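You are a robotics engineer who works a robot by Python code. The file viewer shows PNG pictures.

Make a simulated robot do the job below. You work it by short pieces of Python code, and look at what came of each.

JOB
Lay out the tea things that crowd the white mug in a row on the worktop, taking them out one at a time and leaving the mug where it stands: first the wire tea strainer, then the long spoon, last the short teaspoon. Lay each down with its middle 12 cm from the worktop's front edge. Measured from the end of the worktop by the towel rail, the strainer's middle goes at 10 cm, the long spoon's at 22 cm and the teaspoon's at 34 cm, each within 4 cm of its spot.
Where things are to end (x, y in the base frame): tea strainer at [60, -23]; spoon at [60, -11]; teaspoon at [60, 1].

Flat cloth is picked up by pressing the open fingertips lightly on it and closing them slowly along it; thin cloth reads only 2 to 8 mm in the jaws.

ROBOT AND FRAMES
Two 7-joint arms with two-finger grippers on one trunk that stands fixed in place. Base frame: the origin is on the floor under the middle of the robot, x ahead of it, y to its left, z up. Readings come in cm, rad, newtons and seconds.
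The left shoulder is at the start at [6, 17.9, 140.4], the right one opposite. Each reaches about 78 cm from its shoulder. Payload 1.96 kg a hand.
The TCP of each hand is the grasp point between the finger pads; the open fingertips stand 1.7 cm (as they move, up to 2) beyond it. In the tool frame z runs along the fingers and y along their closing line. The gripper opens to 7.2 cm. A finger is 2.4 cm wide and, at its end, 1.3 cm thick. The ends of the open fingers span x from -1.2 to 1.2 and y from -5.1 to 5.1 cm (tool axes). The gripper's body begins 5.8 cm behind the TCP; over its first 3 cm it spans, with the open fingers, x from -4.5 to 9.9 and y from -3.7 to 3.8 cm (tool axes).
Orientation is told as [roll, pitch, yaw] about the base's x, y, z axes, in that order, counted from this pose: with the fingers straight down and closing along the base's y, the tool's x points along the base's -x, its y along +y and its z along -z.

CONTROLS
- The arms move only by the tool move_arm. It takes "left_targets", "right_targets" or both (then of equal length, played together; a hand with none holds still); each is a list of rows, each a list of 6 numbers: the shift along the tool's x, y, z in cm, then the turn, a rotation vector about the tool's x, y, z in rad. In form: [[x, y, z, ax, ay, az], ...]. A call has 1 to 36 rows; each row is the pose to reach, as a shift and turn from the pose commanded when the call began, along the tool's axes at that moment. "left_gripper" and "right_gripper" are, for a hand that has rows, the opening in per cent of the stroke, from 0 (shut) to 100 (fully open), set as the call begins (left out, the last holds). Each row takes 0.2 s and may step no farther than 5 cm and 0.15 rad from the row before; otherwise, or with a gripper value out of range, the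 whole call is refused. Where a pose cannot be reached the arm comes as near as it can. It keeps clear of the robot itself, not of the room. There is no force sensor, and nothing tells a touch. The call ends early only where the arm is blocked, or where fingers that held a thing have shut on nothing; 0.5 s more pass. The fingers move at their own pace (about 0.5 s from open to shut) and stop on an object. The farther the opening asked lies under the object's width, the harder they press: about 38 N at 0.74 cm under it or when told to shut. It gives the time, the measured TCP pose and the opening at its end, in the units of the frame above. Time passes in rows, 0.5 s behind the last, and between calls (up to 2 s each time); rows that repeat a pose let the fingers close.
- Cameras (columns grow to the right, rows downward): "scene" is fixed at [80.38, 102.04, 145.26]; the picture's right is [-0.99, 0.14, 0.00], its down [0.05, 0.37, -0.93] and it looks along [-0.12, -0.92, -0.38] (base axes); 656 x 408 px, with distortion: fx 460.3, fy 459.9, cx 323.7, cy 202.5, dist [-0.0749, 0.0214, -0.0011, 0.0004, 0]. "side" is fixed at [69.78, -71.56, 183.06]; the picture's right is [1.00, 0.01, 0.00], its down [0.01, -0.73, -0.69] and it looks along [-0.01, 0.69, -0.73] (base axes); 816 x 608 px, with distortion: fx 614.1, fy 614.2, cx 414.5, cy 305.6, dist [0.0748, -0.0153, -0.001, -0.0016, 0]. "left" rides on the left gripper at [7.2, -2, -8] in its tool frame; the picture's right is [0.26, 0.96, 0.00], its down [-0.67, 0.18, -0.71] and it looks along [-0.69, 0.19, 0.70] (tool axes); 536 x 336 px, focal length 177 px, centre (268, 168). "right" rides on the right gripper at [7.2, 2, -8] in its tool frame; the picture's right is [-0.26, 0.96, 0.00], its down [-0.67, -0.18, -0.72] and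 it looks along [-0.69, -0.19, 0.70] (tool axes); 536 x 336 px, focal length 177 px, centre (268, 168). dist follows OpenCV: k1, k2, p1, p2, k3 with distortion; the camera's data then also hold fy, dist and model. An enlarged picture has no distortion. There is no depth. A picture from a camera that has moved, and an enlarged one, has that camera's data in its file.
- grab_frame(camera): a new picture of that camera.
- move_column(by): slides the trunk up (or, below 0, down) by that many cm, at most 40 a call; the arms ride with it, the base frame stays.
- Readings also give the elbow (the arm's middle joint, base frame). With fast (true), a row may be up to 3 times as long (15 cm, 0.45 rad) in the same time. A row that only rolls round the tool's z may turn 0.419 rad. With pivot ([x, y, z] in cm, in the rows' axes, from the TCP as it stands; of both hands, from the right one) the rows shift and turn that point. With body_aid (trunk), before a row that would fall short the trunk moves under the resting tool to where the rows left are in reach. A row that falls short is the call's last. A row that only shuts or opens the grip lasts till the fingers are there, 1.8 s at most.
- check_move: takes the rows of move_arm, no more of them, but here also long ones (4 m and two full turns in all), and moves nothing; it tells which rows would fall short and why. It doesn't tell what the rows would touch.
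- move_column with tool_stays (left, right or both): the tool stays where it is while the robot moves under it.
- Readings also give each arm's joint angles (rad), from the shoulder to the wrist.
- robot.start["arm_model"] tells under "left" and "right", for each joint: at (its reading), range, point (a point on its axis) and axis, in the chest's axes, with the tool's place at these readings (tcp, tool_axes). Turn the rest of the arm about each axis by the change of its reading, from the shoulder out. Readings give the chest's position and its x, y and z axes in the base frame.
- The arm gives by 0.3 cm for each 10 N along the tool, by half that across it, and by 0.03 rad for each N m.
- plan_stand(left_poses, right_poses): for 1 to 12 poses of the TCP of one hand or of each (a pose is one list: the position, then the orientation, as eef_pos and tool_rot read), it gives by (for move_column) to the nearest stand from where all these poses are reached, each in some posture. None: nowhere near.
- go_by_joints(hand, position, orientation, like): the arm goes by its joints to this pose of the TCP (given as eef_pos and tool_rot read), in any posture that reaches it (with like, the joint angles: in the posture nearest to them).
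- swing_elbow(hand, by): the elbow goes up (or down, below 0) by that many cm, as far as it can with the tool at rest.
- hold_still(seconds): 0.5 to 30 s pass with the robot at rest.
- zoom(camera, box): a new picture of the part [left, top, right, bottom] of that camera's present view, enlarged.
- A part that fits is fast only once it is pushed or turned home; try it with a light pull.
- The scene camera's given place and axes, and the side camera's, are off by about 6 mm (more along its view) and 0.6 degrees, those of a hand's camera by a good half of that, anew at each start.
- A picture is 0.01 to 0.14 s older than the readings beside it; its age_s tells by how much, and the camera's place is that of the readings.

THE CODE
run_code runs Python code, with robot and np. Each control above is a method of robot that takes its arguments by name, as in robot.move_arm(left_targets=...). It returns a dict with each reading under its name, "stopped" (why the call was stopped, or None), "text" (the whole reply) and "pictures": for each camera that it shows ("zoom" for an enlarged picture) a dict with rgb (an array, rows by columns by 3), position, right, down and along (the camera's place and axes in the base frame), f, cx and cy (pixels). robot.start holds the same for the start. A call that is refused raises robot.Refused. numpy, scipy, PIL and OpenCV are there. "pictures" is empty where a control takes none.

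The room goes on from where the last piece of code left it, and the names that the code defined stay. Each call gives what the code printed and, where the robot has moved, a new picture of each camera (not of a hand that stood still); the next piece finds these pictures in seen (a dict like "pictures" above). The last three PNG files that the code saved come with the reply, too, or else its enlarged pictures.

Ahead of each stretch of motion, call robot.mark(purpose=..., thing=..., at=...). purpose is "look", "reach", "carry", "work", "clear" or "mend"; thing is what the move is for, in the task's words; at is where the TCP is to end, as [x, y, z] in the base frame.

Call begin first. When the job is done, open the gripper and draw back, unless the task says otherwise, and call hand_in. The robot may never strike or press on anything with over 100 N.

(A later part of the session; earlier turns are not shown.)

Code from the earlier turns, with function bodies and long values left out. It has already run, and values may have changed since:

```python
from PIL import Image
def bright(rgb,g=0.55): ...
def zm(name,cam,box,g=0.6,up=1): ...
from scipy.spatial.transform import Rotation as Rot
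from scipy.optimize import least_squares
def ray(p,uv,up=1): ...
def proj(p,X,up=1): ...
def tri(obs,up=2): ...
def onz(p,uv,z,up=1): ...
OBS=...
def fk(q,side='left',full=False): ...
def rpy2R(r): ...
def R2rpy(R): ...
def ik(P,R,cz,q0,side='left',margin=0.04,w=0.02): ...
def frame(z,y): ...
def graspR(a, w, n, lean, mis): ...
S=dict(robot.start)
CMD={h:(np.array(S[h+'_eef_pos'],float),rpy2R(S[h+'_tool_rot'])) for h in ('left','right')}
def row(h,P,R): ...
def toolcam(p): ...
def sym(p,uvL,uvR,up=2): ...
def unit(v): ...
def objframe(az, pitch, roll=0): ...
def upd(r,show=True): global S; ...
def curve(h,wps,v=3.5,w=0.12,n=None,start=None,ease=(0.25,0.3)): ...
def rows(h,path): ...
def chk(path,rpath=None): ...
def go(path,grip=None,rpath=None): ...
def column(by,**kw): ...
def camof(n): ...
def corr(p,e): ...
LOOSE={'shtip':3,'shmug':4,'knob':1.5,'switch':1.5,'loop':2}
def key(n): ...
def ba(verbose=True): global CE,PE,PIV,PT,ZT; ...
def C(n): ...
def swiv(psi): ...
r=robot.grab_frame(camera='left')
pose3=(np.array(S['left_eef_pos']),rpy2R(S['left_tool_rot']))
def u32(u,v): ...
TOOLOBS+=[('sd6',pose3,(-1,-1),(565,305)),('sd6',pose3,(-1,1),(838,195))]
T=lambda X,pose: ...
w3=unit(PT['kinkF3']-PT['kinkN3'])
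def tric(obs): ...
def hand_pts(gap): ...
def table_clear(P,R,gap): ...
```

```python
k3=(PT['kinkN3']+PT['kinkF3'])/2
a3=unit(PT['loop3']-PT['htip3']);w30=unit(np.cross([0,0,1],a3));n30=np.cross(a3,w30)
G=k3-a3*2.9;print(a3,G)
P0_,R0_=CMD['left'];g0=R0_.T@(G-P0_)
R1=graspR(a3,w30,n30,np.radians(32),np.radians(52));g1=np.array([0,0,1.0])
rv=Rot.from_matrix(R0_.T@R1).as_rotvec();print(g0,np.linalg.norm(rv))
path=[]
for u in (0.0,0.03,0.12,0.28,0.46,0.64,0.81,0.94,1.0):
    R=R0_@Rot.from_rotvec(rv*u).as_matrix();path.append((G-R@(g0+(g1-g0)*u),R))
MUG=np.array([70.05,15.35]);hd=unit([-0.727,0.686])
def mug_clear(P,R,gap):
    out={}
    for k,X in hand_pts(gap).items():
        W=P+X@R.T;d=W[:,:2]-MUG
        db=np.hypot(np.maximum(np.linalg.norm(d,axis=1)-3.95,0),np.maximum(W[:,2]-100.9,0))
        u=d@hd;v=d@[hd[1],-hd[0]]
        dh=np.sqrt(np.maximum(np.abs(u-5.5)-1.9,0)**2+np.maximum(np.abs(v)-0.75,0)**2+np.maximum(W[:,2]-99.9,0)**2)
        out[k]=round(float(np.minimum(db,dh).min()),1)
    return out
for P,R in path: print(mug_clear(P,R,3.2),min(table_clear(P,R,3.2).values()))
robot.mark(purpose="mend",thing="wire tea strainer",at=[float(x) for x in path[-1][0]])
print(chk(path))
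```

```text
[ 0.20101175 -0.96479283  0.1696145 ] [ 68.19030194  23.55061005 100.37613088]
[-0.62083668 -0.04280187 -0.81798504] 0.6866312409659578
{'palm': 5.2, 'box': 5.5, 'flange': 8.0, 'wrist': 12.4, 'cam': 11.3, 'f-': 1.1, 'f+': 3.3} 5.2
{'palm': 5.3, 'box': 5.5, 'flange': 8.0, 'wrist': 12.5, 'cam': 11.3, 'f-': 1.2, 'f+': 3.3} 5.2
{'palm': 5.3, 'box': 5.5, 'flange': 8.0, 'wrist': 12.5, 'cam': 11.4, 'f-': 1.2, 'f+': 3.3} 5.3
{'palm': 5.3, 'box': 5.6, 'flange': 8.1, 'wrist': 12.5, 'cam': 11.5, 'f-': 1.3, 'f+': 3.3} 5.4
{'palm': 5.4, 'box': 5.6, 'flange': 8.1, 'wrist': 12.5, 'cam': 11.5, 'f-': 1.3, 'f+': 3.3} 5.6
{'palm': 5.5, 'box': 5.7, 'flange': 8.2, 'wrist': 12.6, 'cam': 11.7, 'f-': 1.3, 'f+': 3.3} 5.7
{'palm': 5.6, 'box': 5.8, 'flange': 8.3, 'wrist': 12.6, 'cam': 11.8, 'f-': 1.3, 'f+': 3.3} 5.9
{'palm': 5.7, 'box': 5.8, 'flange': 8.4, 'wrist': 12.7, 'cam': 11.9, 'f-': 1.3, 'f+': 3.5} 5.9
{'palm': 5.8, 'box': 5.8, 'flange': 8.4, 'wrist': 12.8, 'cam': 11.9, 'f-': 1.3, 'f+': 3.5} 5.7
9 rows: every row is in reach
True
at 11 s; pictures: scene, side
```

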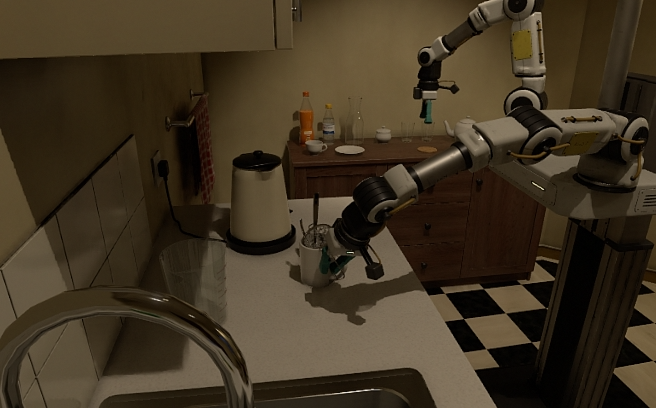

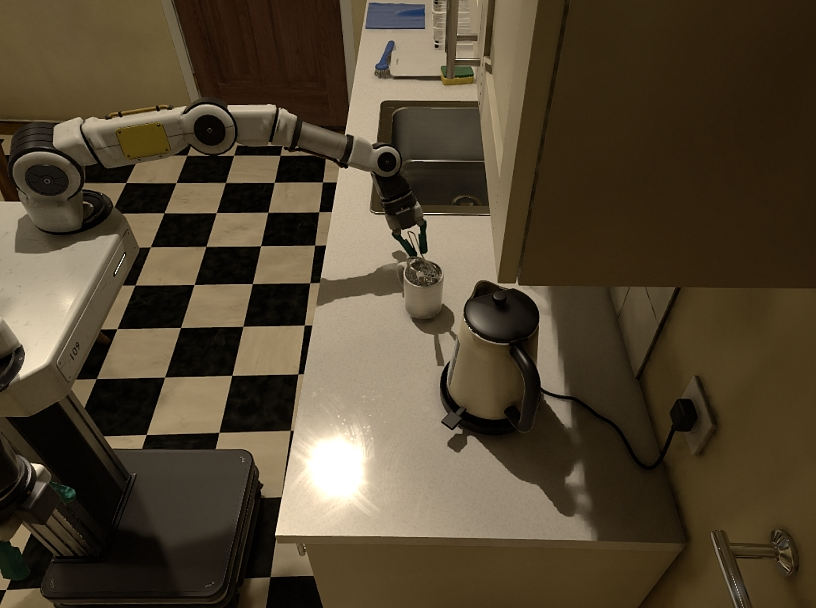

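```python
go(path,42)
pose4=(np.array(S['left_eef_pos']),rpy2R(S['left_tool_rot']))
zm('l10','left',[200,90,370,230],g=0.5,up=2)
zm('sd8','side',[350,205,486,307],g=0.5,up=2)
zm('sc6','scene',[285,215,395,290],g=0.5,up=2)
for k in ('htip3','kinkN3','kinkF3','loop3'): print(k,[proj(C(n),PT[k],2).round().tolist() for n in ('l10','sd8','sc6')])
```

```text
t 14.0 stopped None L [67.47, 24.09, 100.91] [1.072, -0.487, -1.858] w 3.0 q [0.948, 1.536, 1.101, 1.295, 0.134, 0.216, -2.663] chest [0.28, 0.04, 122.5]
 reading-cmd [0.06 0.08 0.11] [-0.003 -0.001 -0.001]
l10 (336, 536, 3) 424.6 227.2 187.2 [61.94 33.4  99.49]
sd8 (606, 816, 3) 3654.5 386.9 597.1 [ 69.78 -71.56 183.06]
sc6 (412, 656, 3) 2507.4 238.7 -68.1 [ 80.38 102.04 145.26]
htip3 [[597.0, 115.0], [728.0, 320.0], [673.0, 699.0]]
kinkN3 [[409.0, 376.0], [788.0, 554.0], [537.0, 393.0]]
kinkF3 [[428.0, 315.0], [851.0, 578.0], [480.0, 422.0]]
loop3 [[356.0, 425.0], [943.0, 908.0], [339.0, 103.0]]
at 14 s; pictures: scene, left, side, l10.png, sd8.png, sc6.png
```

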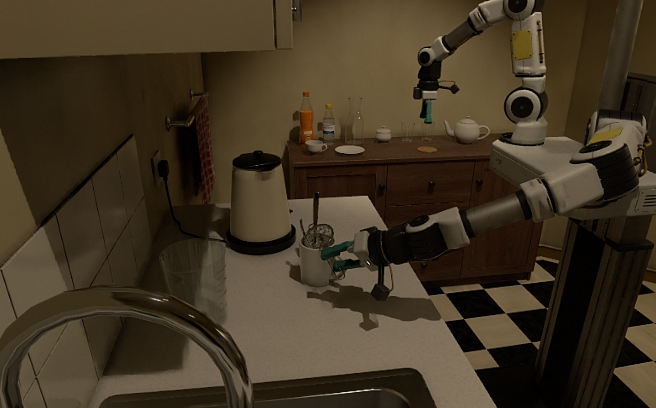

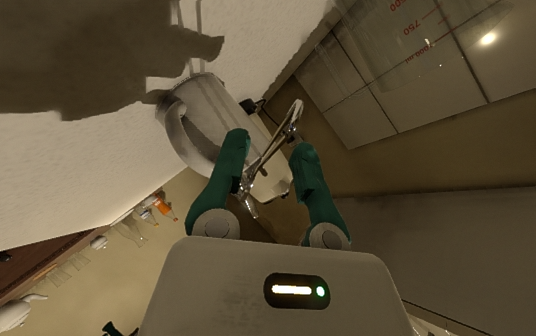

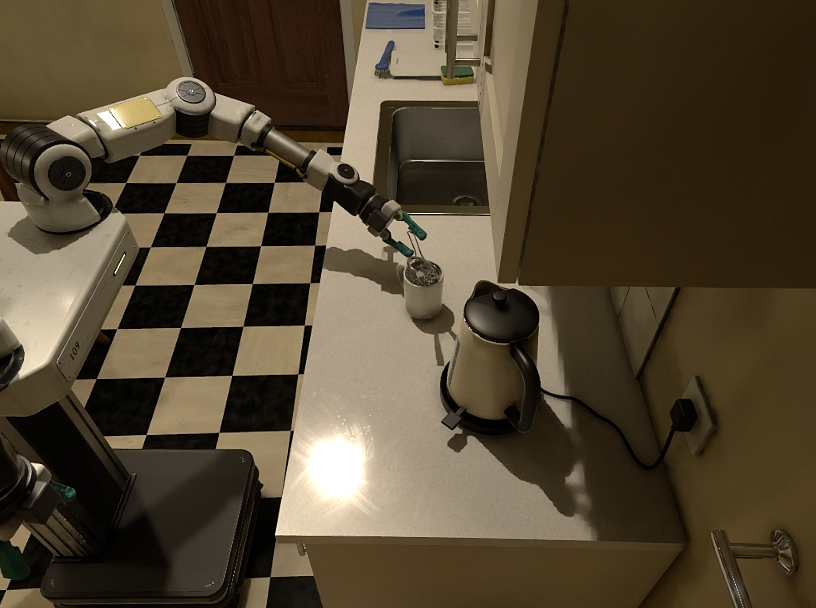

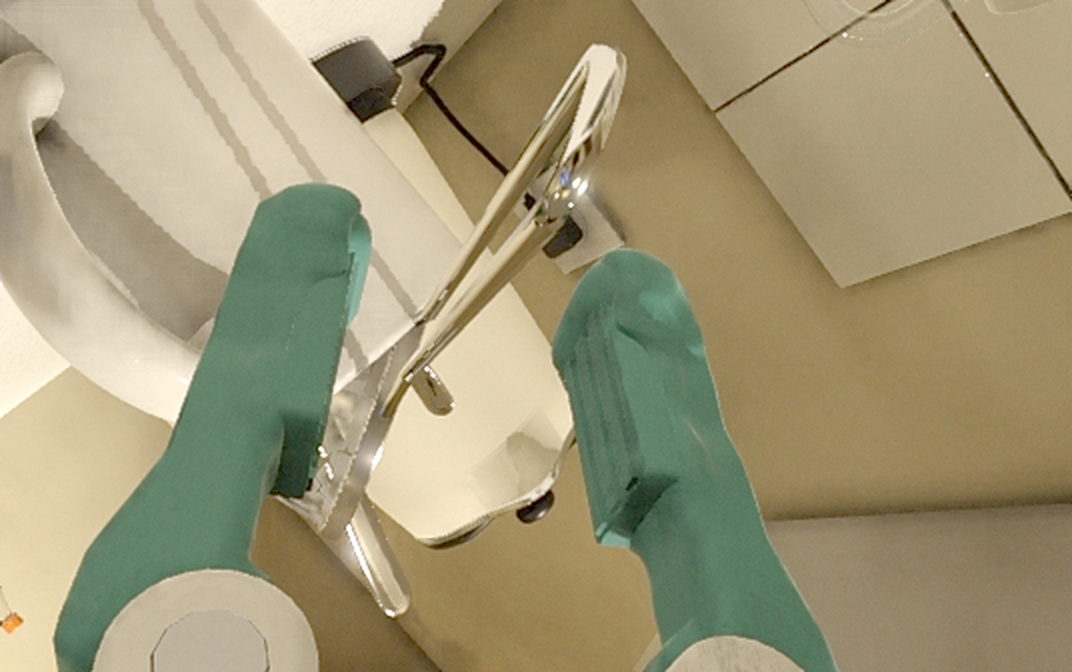

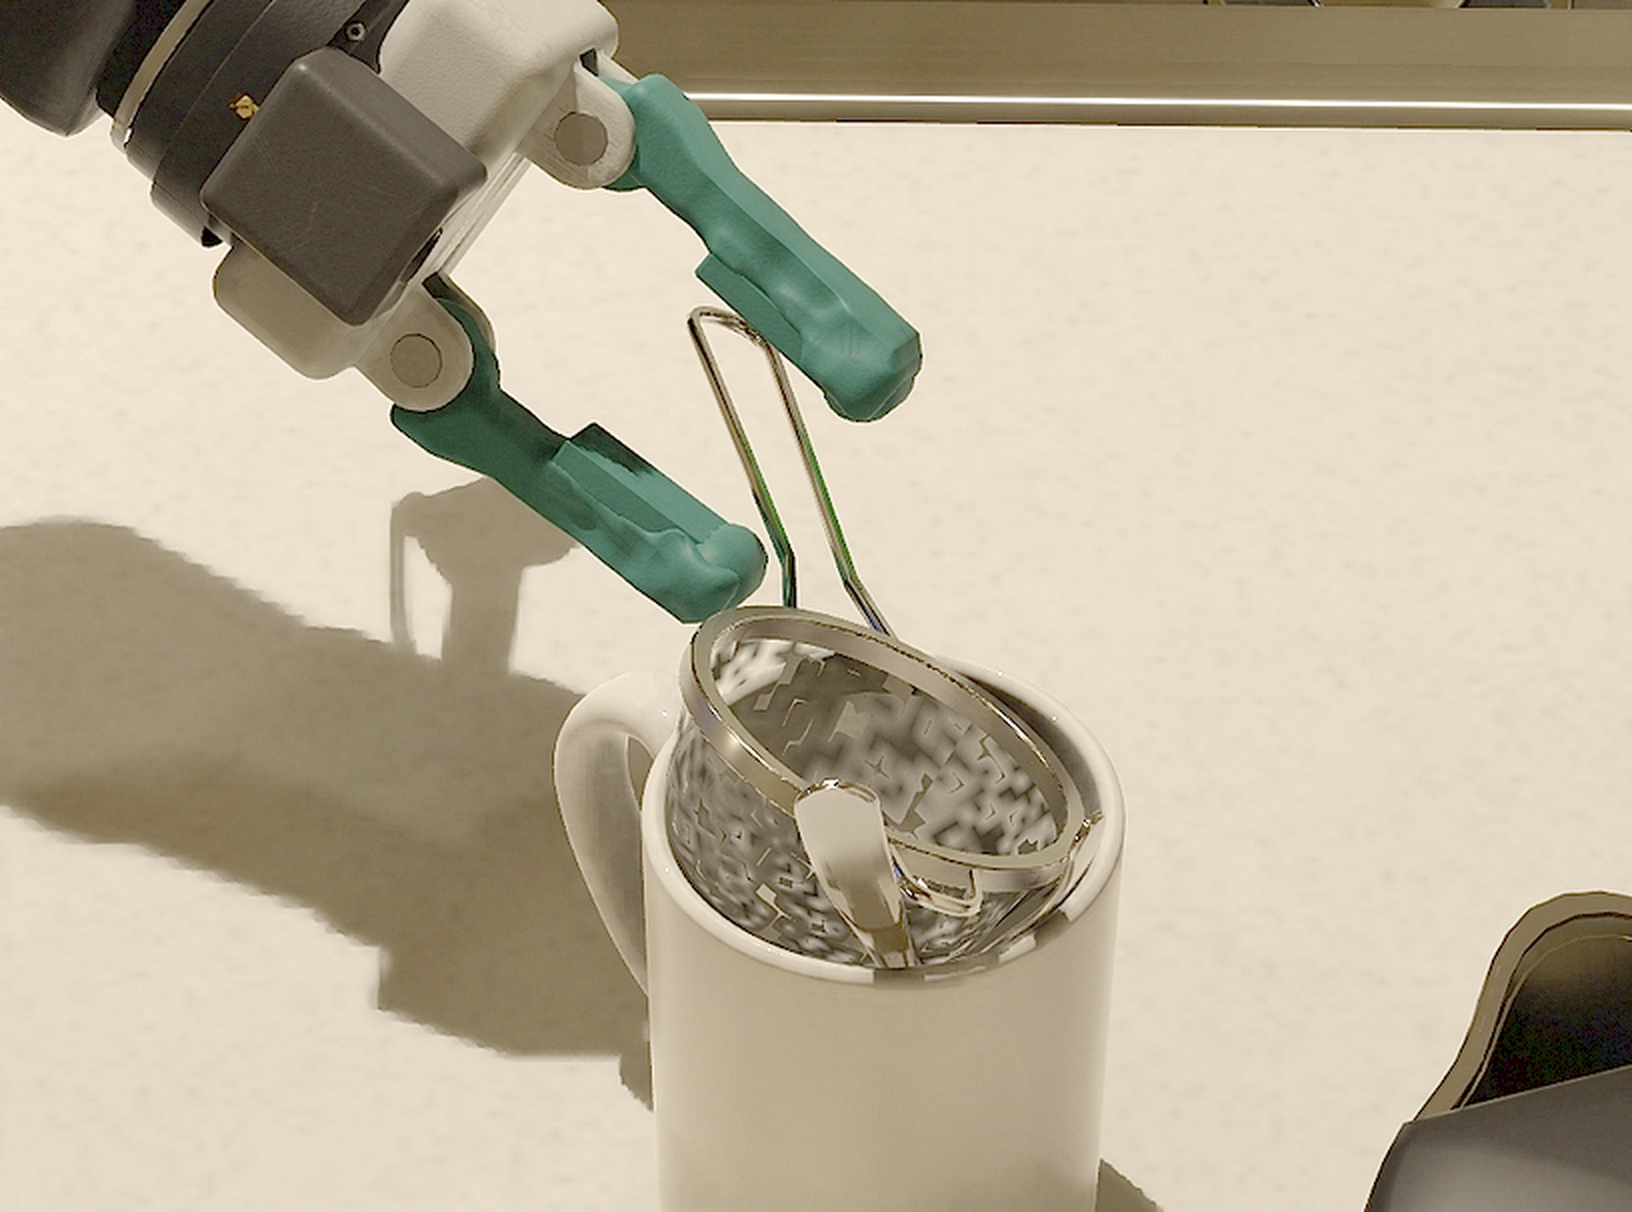

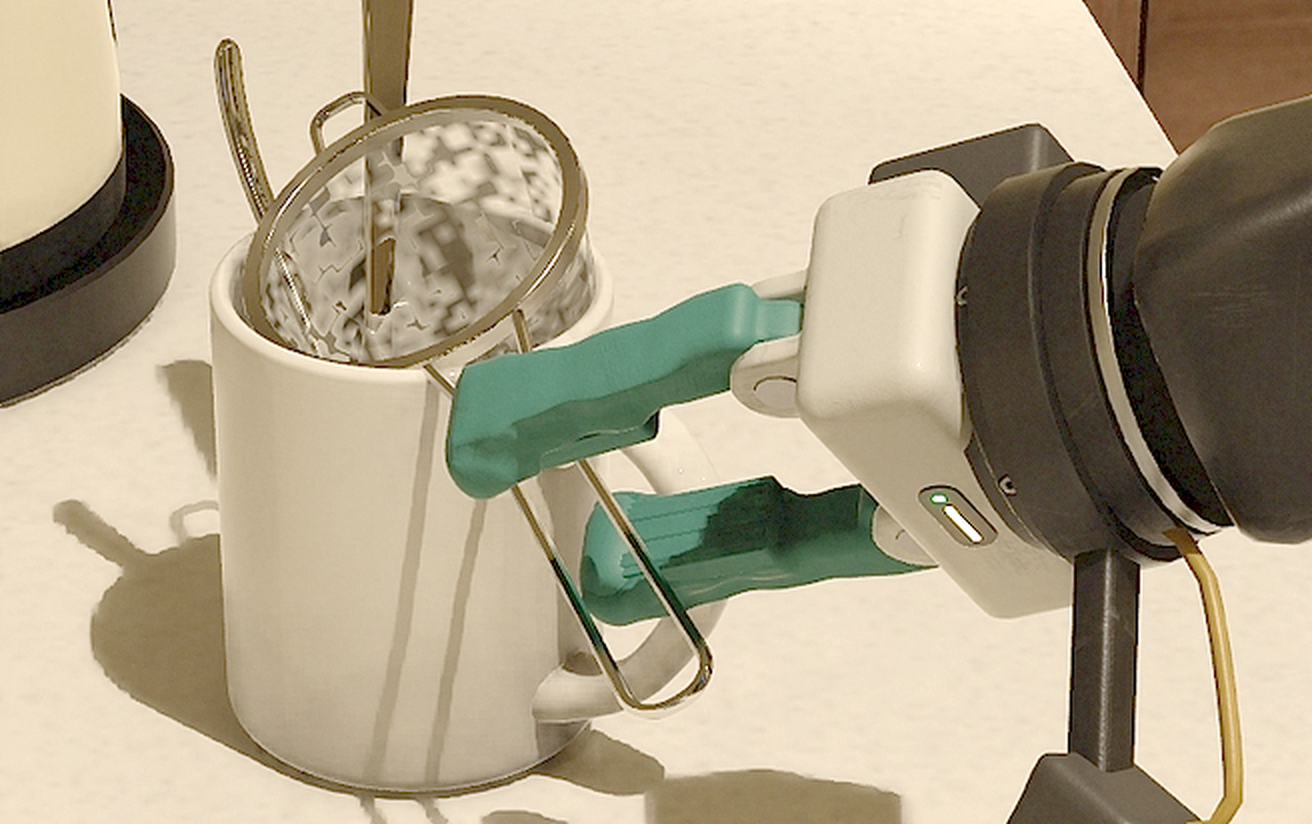

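```python
robot.mark(purpose="reach",thing="wire tea strainer",at=[float(x) for x in CMD['left'][0]])
go([CMD['left']],0)
zm('l11','left',[200,90,370,230],g=0.5,up=2)
zm('sd9','side',[350,205,486,307],g=0.5,up=2)
zm('sc7','scene',[285,215,395,290],g=0.5,up=2)
```

```text
t 14.7 stopped None L [67.48, 24.11, 100.91] [1.071, -0.488, -1.858] w 0.28 q [0.948, 1.536, 1.101, 1.292, 0.134, 0.218, -2.662] chest [0.28, 0.03, 122.5]
 reading-cmd [0.07 0.1  0.11] [-0.004  0.001 -0.001]
l11 (336, 536, 3) 424.6 227.2 187.2 [61.95 33.41 99.49]
sd9 (606, 816, 3) 3654.5 386.9 597.1 [ 69.78 -71.56 183.06]
sc7 (412, 656, 3) 2507.4 238.7 -68.1 [ 80.38 102.04 145.26]
at 15 s; pictures: scene, left, side, l11.png, sd9.png, sc7.png
```

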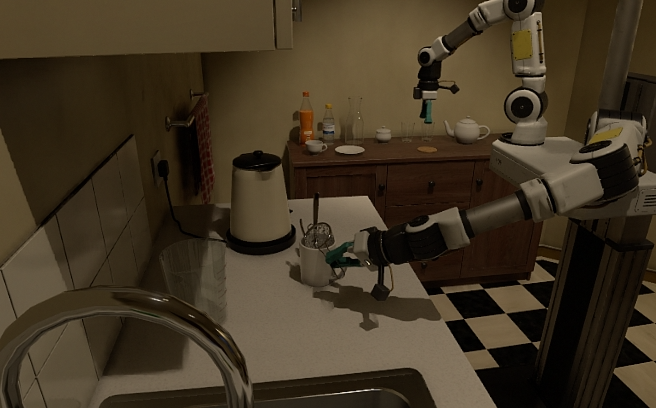

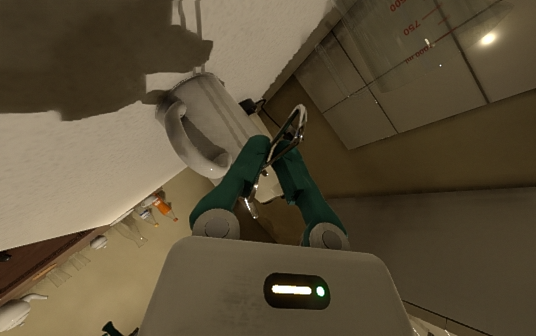

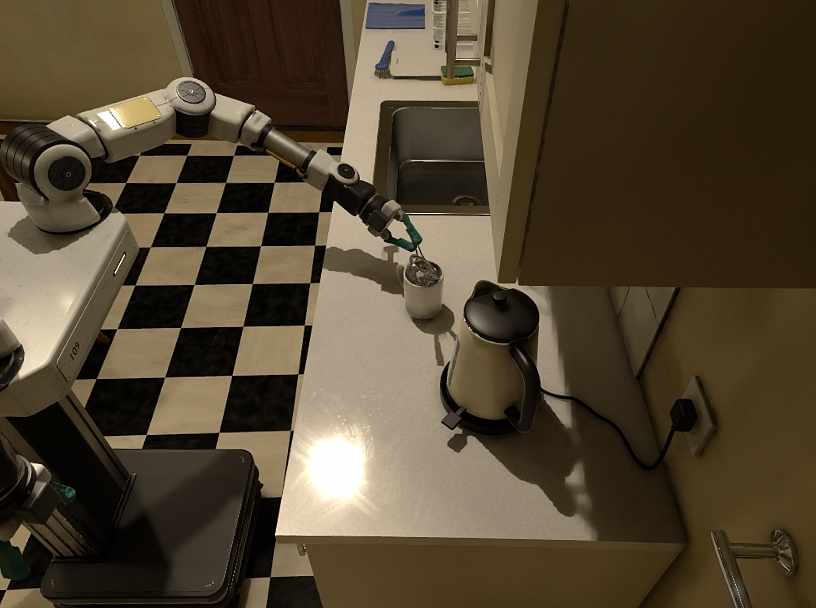

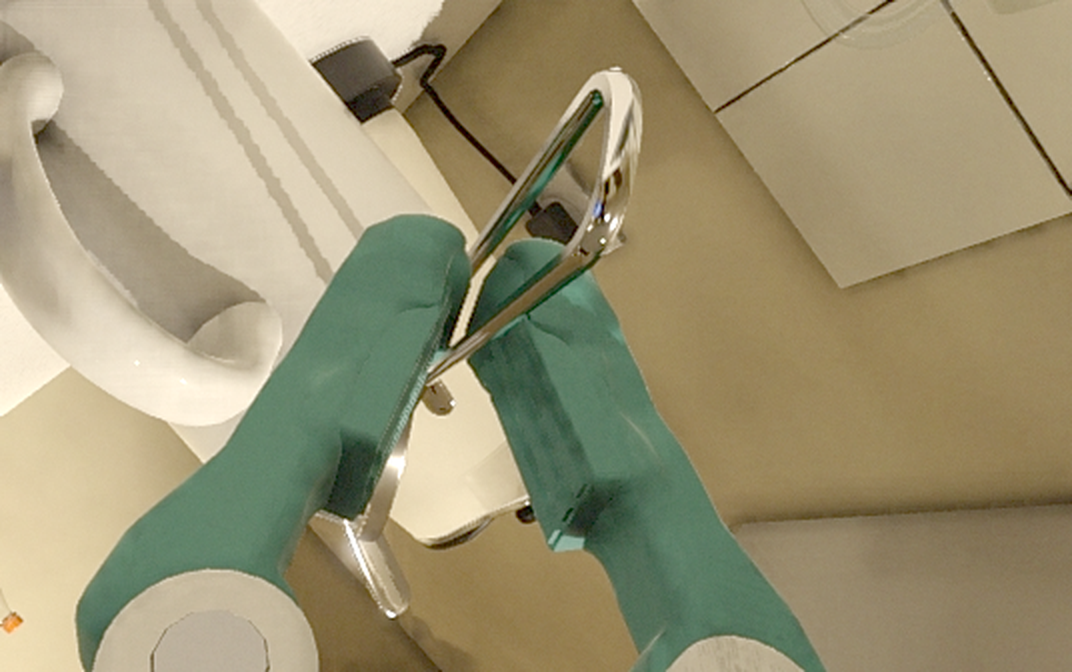

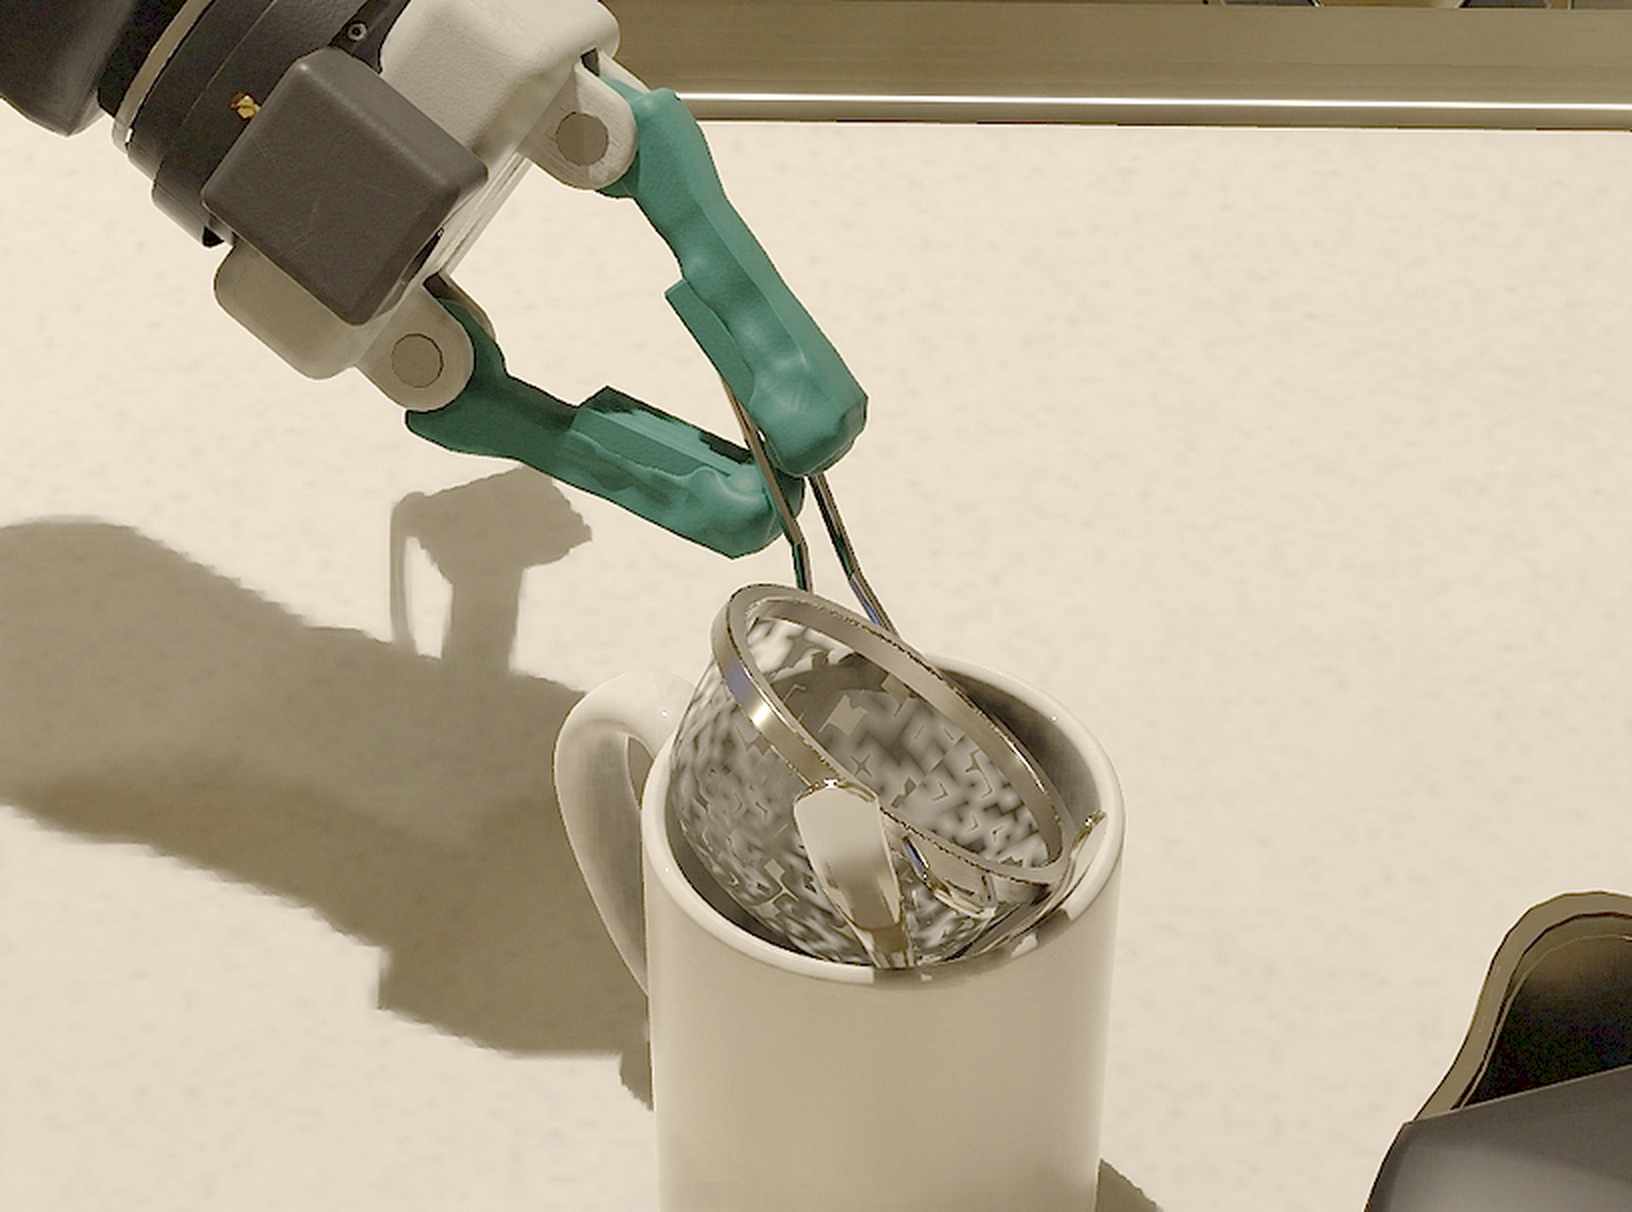

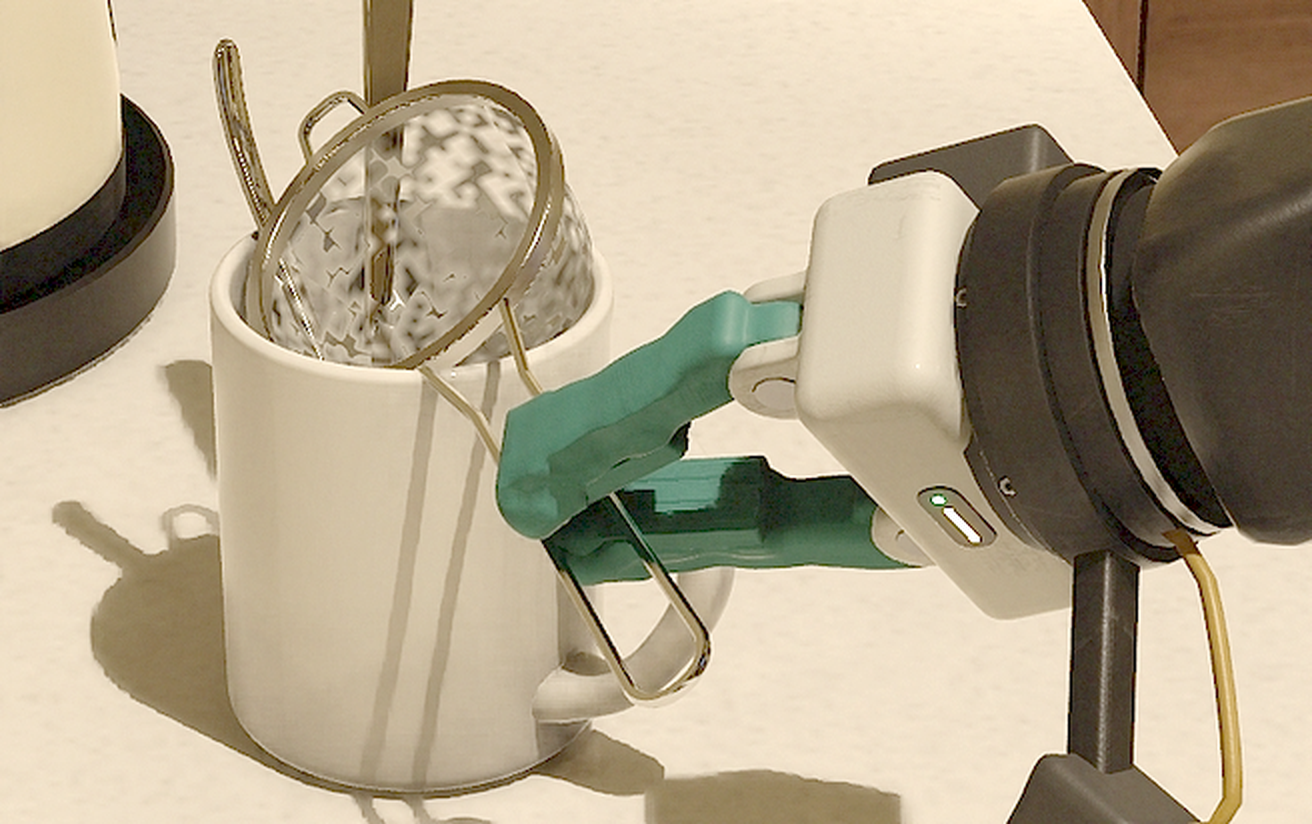

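```python
P,R=CMD['left']
robot.mark(purpose="carry",thing="wire tea strainer",at=[56.0,-20.0,94.2])
path=curve('left',[(P+[0,0.3,3.0],R),(P+[-1.5,1.0,6.5],R)],v=1.6)
if chk(path): go(path)
pose5=(np.array(S['left_eef_pos']),rpy2R(S['left_tool_rot']))
zm('l12','left',[200,90,370,230],g=0.5,up=2)
zm('sd10','side',[345,185,481,287],g=0.5,up=2)
zm('sc8','scene',[275,180,405,262],g=0.5,up=2)
```

```text
6 rows: every row is in reach
t 16.3 stopped None L [65.78, 25.15, 107.21] [1.071, -0.486, -1.858] w 0.28 q [1.035, 1.339, 1.108, 1.452, 0.162, 0.222, -2.552] chest [0.28, 0.04, 122.49]
 reading-cmd [-0.13  0.14 -0.09] [-0.002  0.    -0.001]
l12 (336, 536, 3) 424.6 227.2 187.2 [ 60.34  34.55 105.9 ]
sd10 (606, 816, 3) 3660.2 416.6 716.2 [ 69.78 -71.56 183.06]
sc8 (412, 656, 3) 2299.3 245.9 112.6 [ 80.38 102.04 145.26]
at 16 s; pictures: scene, left, side, l12.png, sd10.png, sc8.png
```

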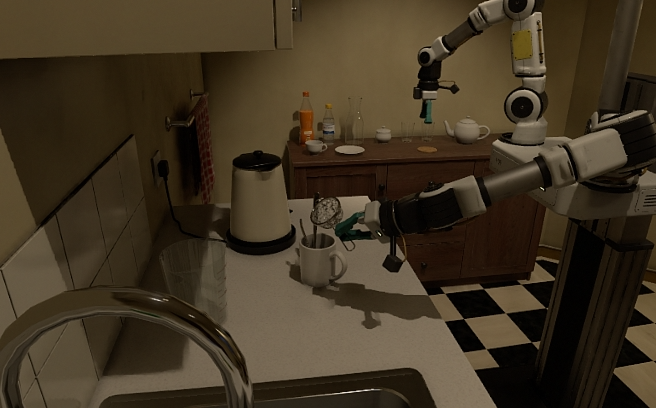

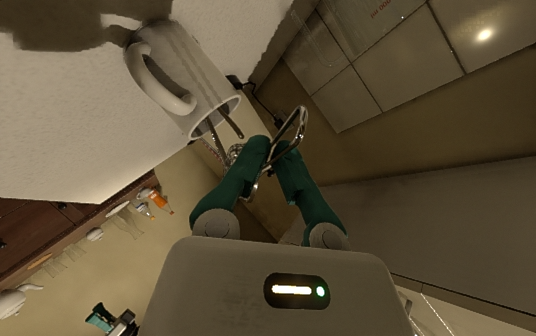

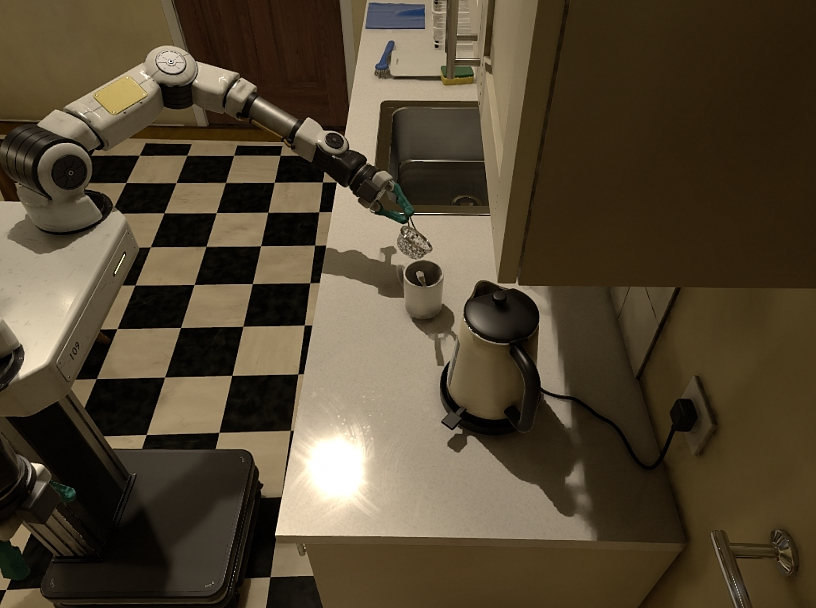

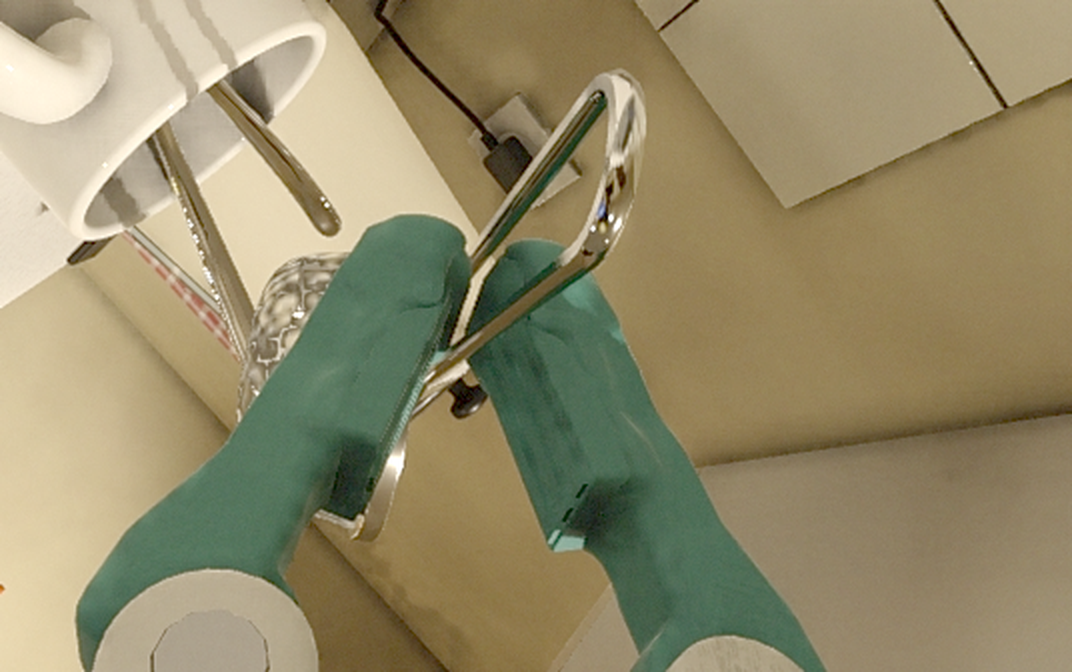

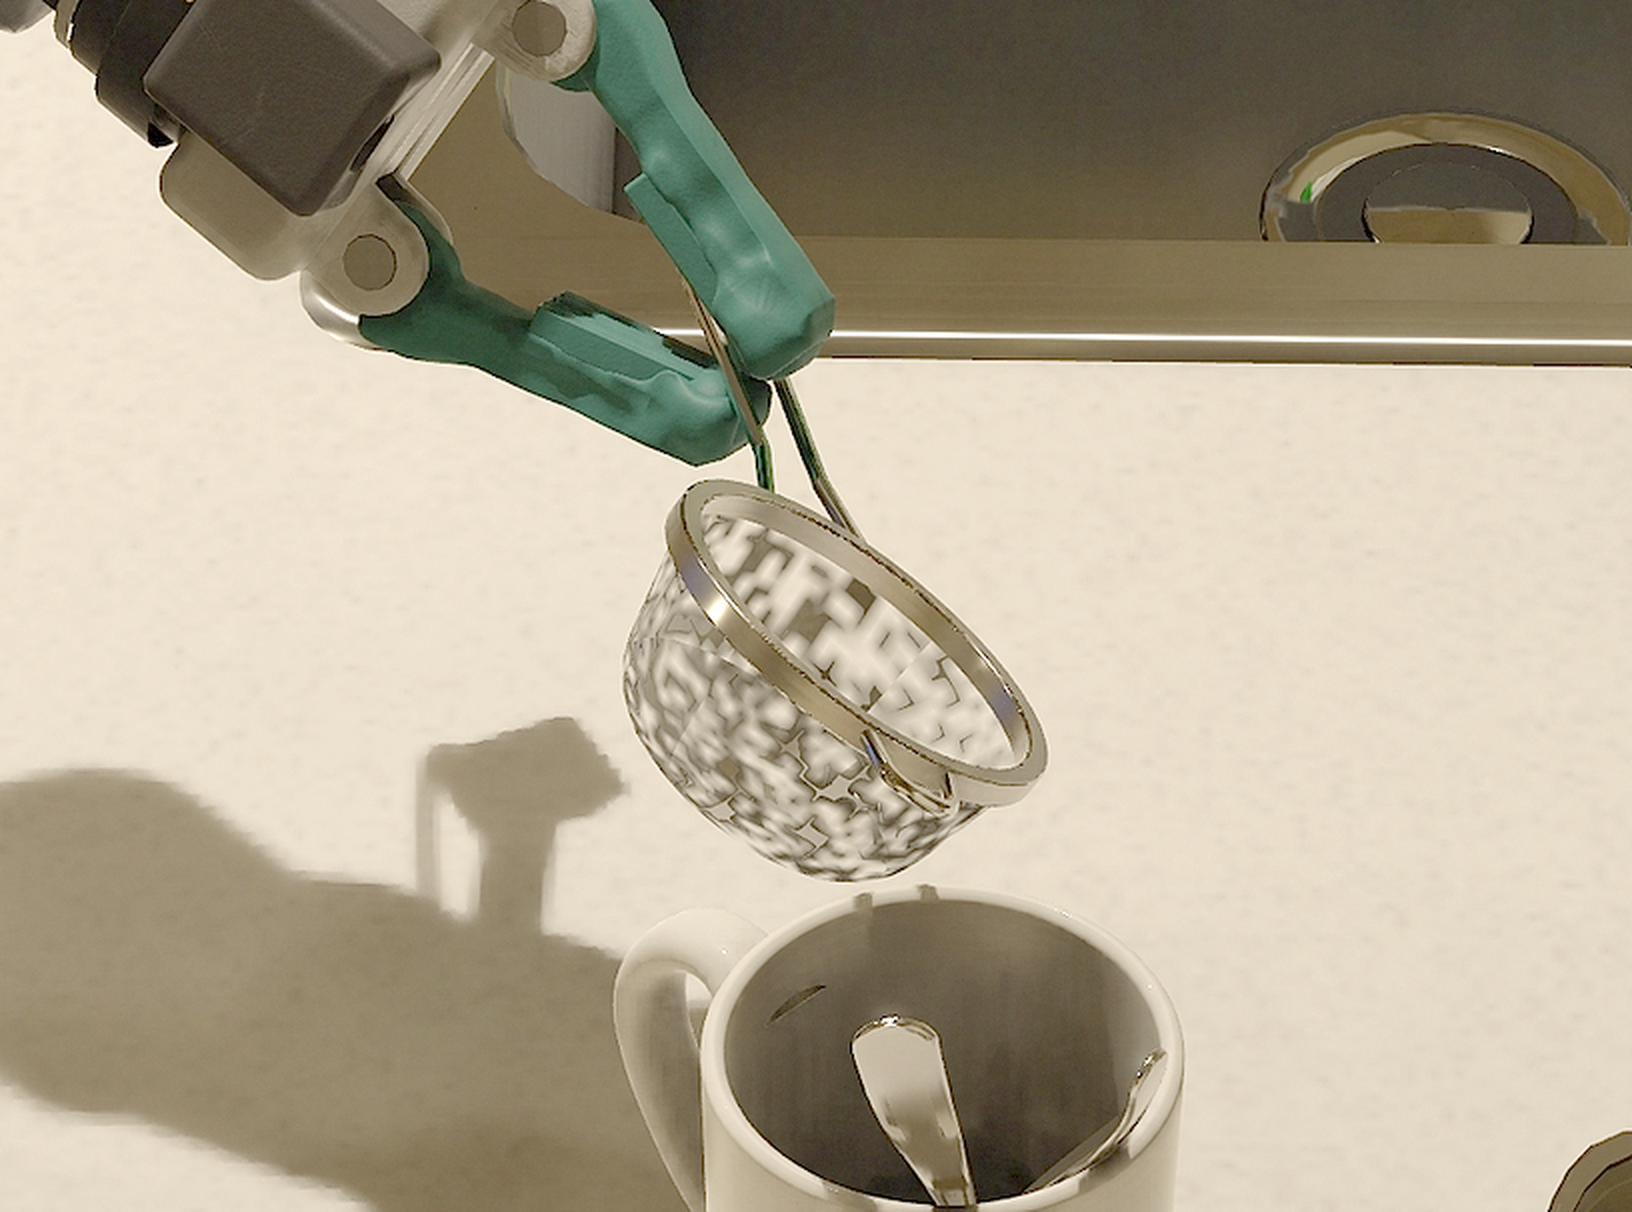

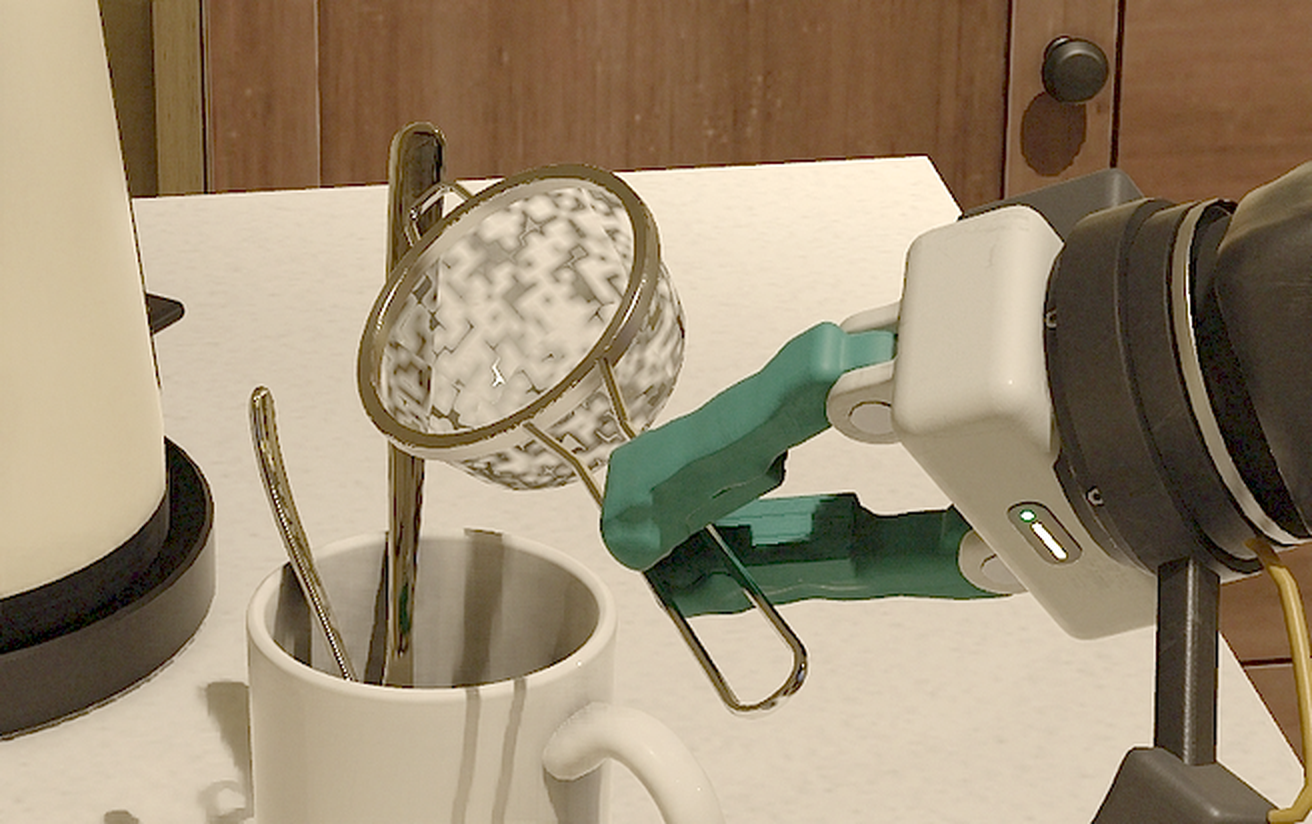

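```python
from PIL import ImageDraw
from scipy.spatial import ConvexHull
TOOLOBS+=[('sd8',pose4,(-1,-1),(416,361)),('sd8',pose4,(-1,1),(581,138)),('sd10',pose5,(-1,-1),(370,262)),('sd10',pose5,(-1,1),(540,27))]
OBS['kinkN3'].update({'sd8':(789,554),'l10':(410,376)});OBS['kinkF3'].update({'sd8':(850,579),'l10':(429,315)})
spt=ba()
sil={'sd10':[(706,479),(680,497),(665,540),(648,595),(630,640),(622,685),(632,735),(670,785),(720,828),(780,866),(840,883),(890,876),(930,852),(965,822),(1020,800),(1048,755),(1025,690),(960,615),(880,548),(790,500)],
'sc8':[(565,164),(615,175),(648,215),(680,295),(686,335),(680,380),(530,490),(490,486),(460,470),(395,443),(365,405),(358,360),(375,298),(415,243),(480,192)]}
ptsobs={'sd10':{'kN':(763,444),'kF':(818,481),'loop':(917,791)},'sc8':{'rN':(603,358),'rF':(526,424),'kF':(577,463),'tip':(776,697),'loop':(430,196)}}
def smodel(x):
    Rr,t1,t2,r1,r2,d2,rc=x[:7]
    prof=[(Rr,t1),(Rr,-t2),(r1,-t2)]+[(r2-rc+rc*np.cos(t),-d2+rc-rc*np.sin(t)) for t in np.linspace(0.1,np.pi/2,7)]
    th=np.linspace(0,2*np.pi,48,endpoint=False)
    return np.array([[r*np.cos(t),r*np.sin(t),z] for r,z in prof for t in th])
def spts(x): return {'kN':[-x[7],-.59,0],'kF':[-x[7],.59,0],'rN':[-np.sqrt(x[0]**2-1),-1,0],'rF':[-np.sqrt(x[0]**2-1),1,0],'tip':[-x[7]-8.62,0,0],'loop':[10.15-x[7],0,0]}
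lam=np.radians(32);Ro0=pose5[1]@np.c_[[-np.cos(lam),0,np.sin(lam)],[np.sin(lam),0,np.cos(lam)],[0,1,0]]
Po0=pose5[0]+pose5[1][:,2]+Ro0[:,0]*8
def fs(x):
    Po=Po0+x[8:11];Ro=Ro0@Rot.from_rotvec(x[11:14]).as_matrix();X=Po+smodel(x)@Ro.T;r=[]
    for n,L in sil.items():
        H=ConvexHull(proj(C(n),X,2));r+=list((np.array(L)@H.equations[:,:2].T+H.equations[:,2]).max(1))
    for n,o in ptsobs.items():
        for k,uv in o.items(): r+=list((proj(C(n),Po+Ro@np.array(spts(x)[k]),2)-uv)*0.5)
    return np.r_[r,(x[:8]-xs0[:8])*3]
xs0=np.r_[3.4,.2,.25,3.0,2.6,3.2,1.0,5.1,np.zeros(6)]
s=least_squares(fs,xs0,diff_step=None);xs=s.x;print(xs.round(2),np.abs(s.fun).max())
Po=Po0+xs[8:11];Ro=Ro0@Rot.from_rotvec(xs[11:14]).as_matrix()
HO=(pose5[1].T@(Po-pose5[0]),pose5[1].T@Ro);print(HO)
for n in sil:
    im=Image.open(n+'.png').convert('RGB');d=ImageDraw.Draw(im)
    for u,v in proj(C(n),Po+np.r_[smodel(xs),np.array(list(spts(xs).values()))]@Ro.T,2): d.ellipse([u-1.5,v-1.5,u+1.5,v+1.5],fill='red')
    if n=='sd10': im.save('o_'+n+'.png')
p=zm('sc9','scene',[320,185,470,285],g=0.5,up=2)
im=Image.open('sc9.png').convert('RGB');d=ImageDraw.Draw(im)
for k,X in hand_pts(0.28).items():
    for u,v in proj(C('sc9'),pose5[0]+X@pose5[1].T,2): d.ellipse([u-1.5,v-1.5,u+1.5,v+1.5],fill='red')
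im.save('sc9.png')
```

```text
cost 32.0 table 91.26 0.17 pivot [ 0.98  2.48 -5.07] [('tea', 'sd1', [-4.3, 2.3]), ('shmug', 'r1', [4.6, -1.6]), ('shmug', 'sc2', [-3.0, -4.6]), ('htip3', 'l9', [6.9, -1.8]), ('htip3', 'sd7', [-12.6, 5.0]), ('htip3', 'sc5', [-6.4, -6.8]), ('loop3', 'sc4', [4.3, -0.3]), ('tool', 'sd10', [-0.11, 0.06])]
scene [-0.004 -0.121 -0.531 -0.001 -0.001  0.   ]
side [-0.148 -0.052 -0.21  -0.001 -0.004 -0.003]
left [-0.141 -0.266 -0.629  0.001 -0.005  0.005]
right [-0.044 -0.046  0.415 -0.     0.003 -0.003]
[ 3.56  0.17  0.13  3.    2.82  3.25  0.99  5.49  0.38 -0.58 -0.01 -0.
  0.01  0.03] 5.7998870993017135
(array([-7.17777755,  0.05709941,  5.80991099]), array([[-0.83251878,  0.55395854, -0.00651289],
       [-0.00939749, -0.00236662,  0.99995304],
       [ 0.55391711,  0.83254089,  0.00717608]]))
sc9 (412, 656, 3) 1875.2 34.6 71.6 [ 80.38 102.04 145.26]
at 16 s; pictures: o_sd10.png, sc9.png
```

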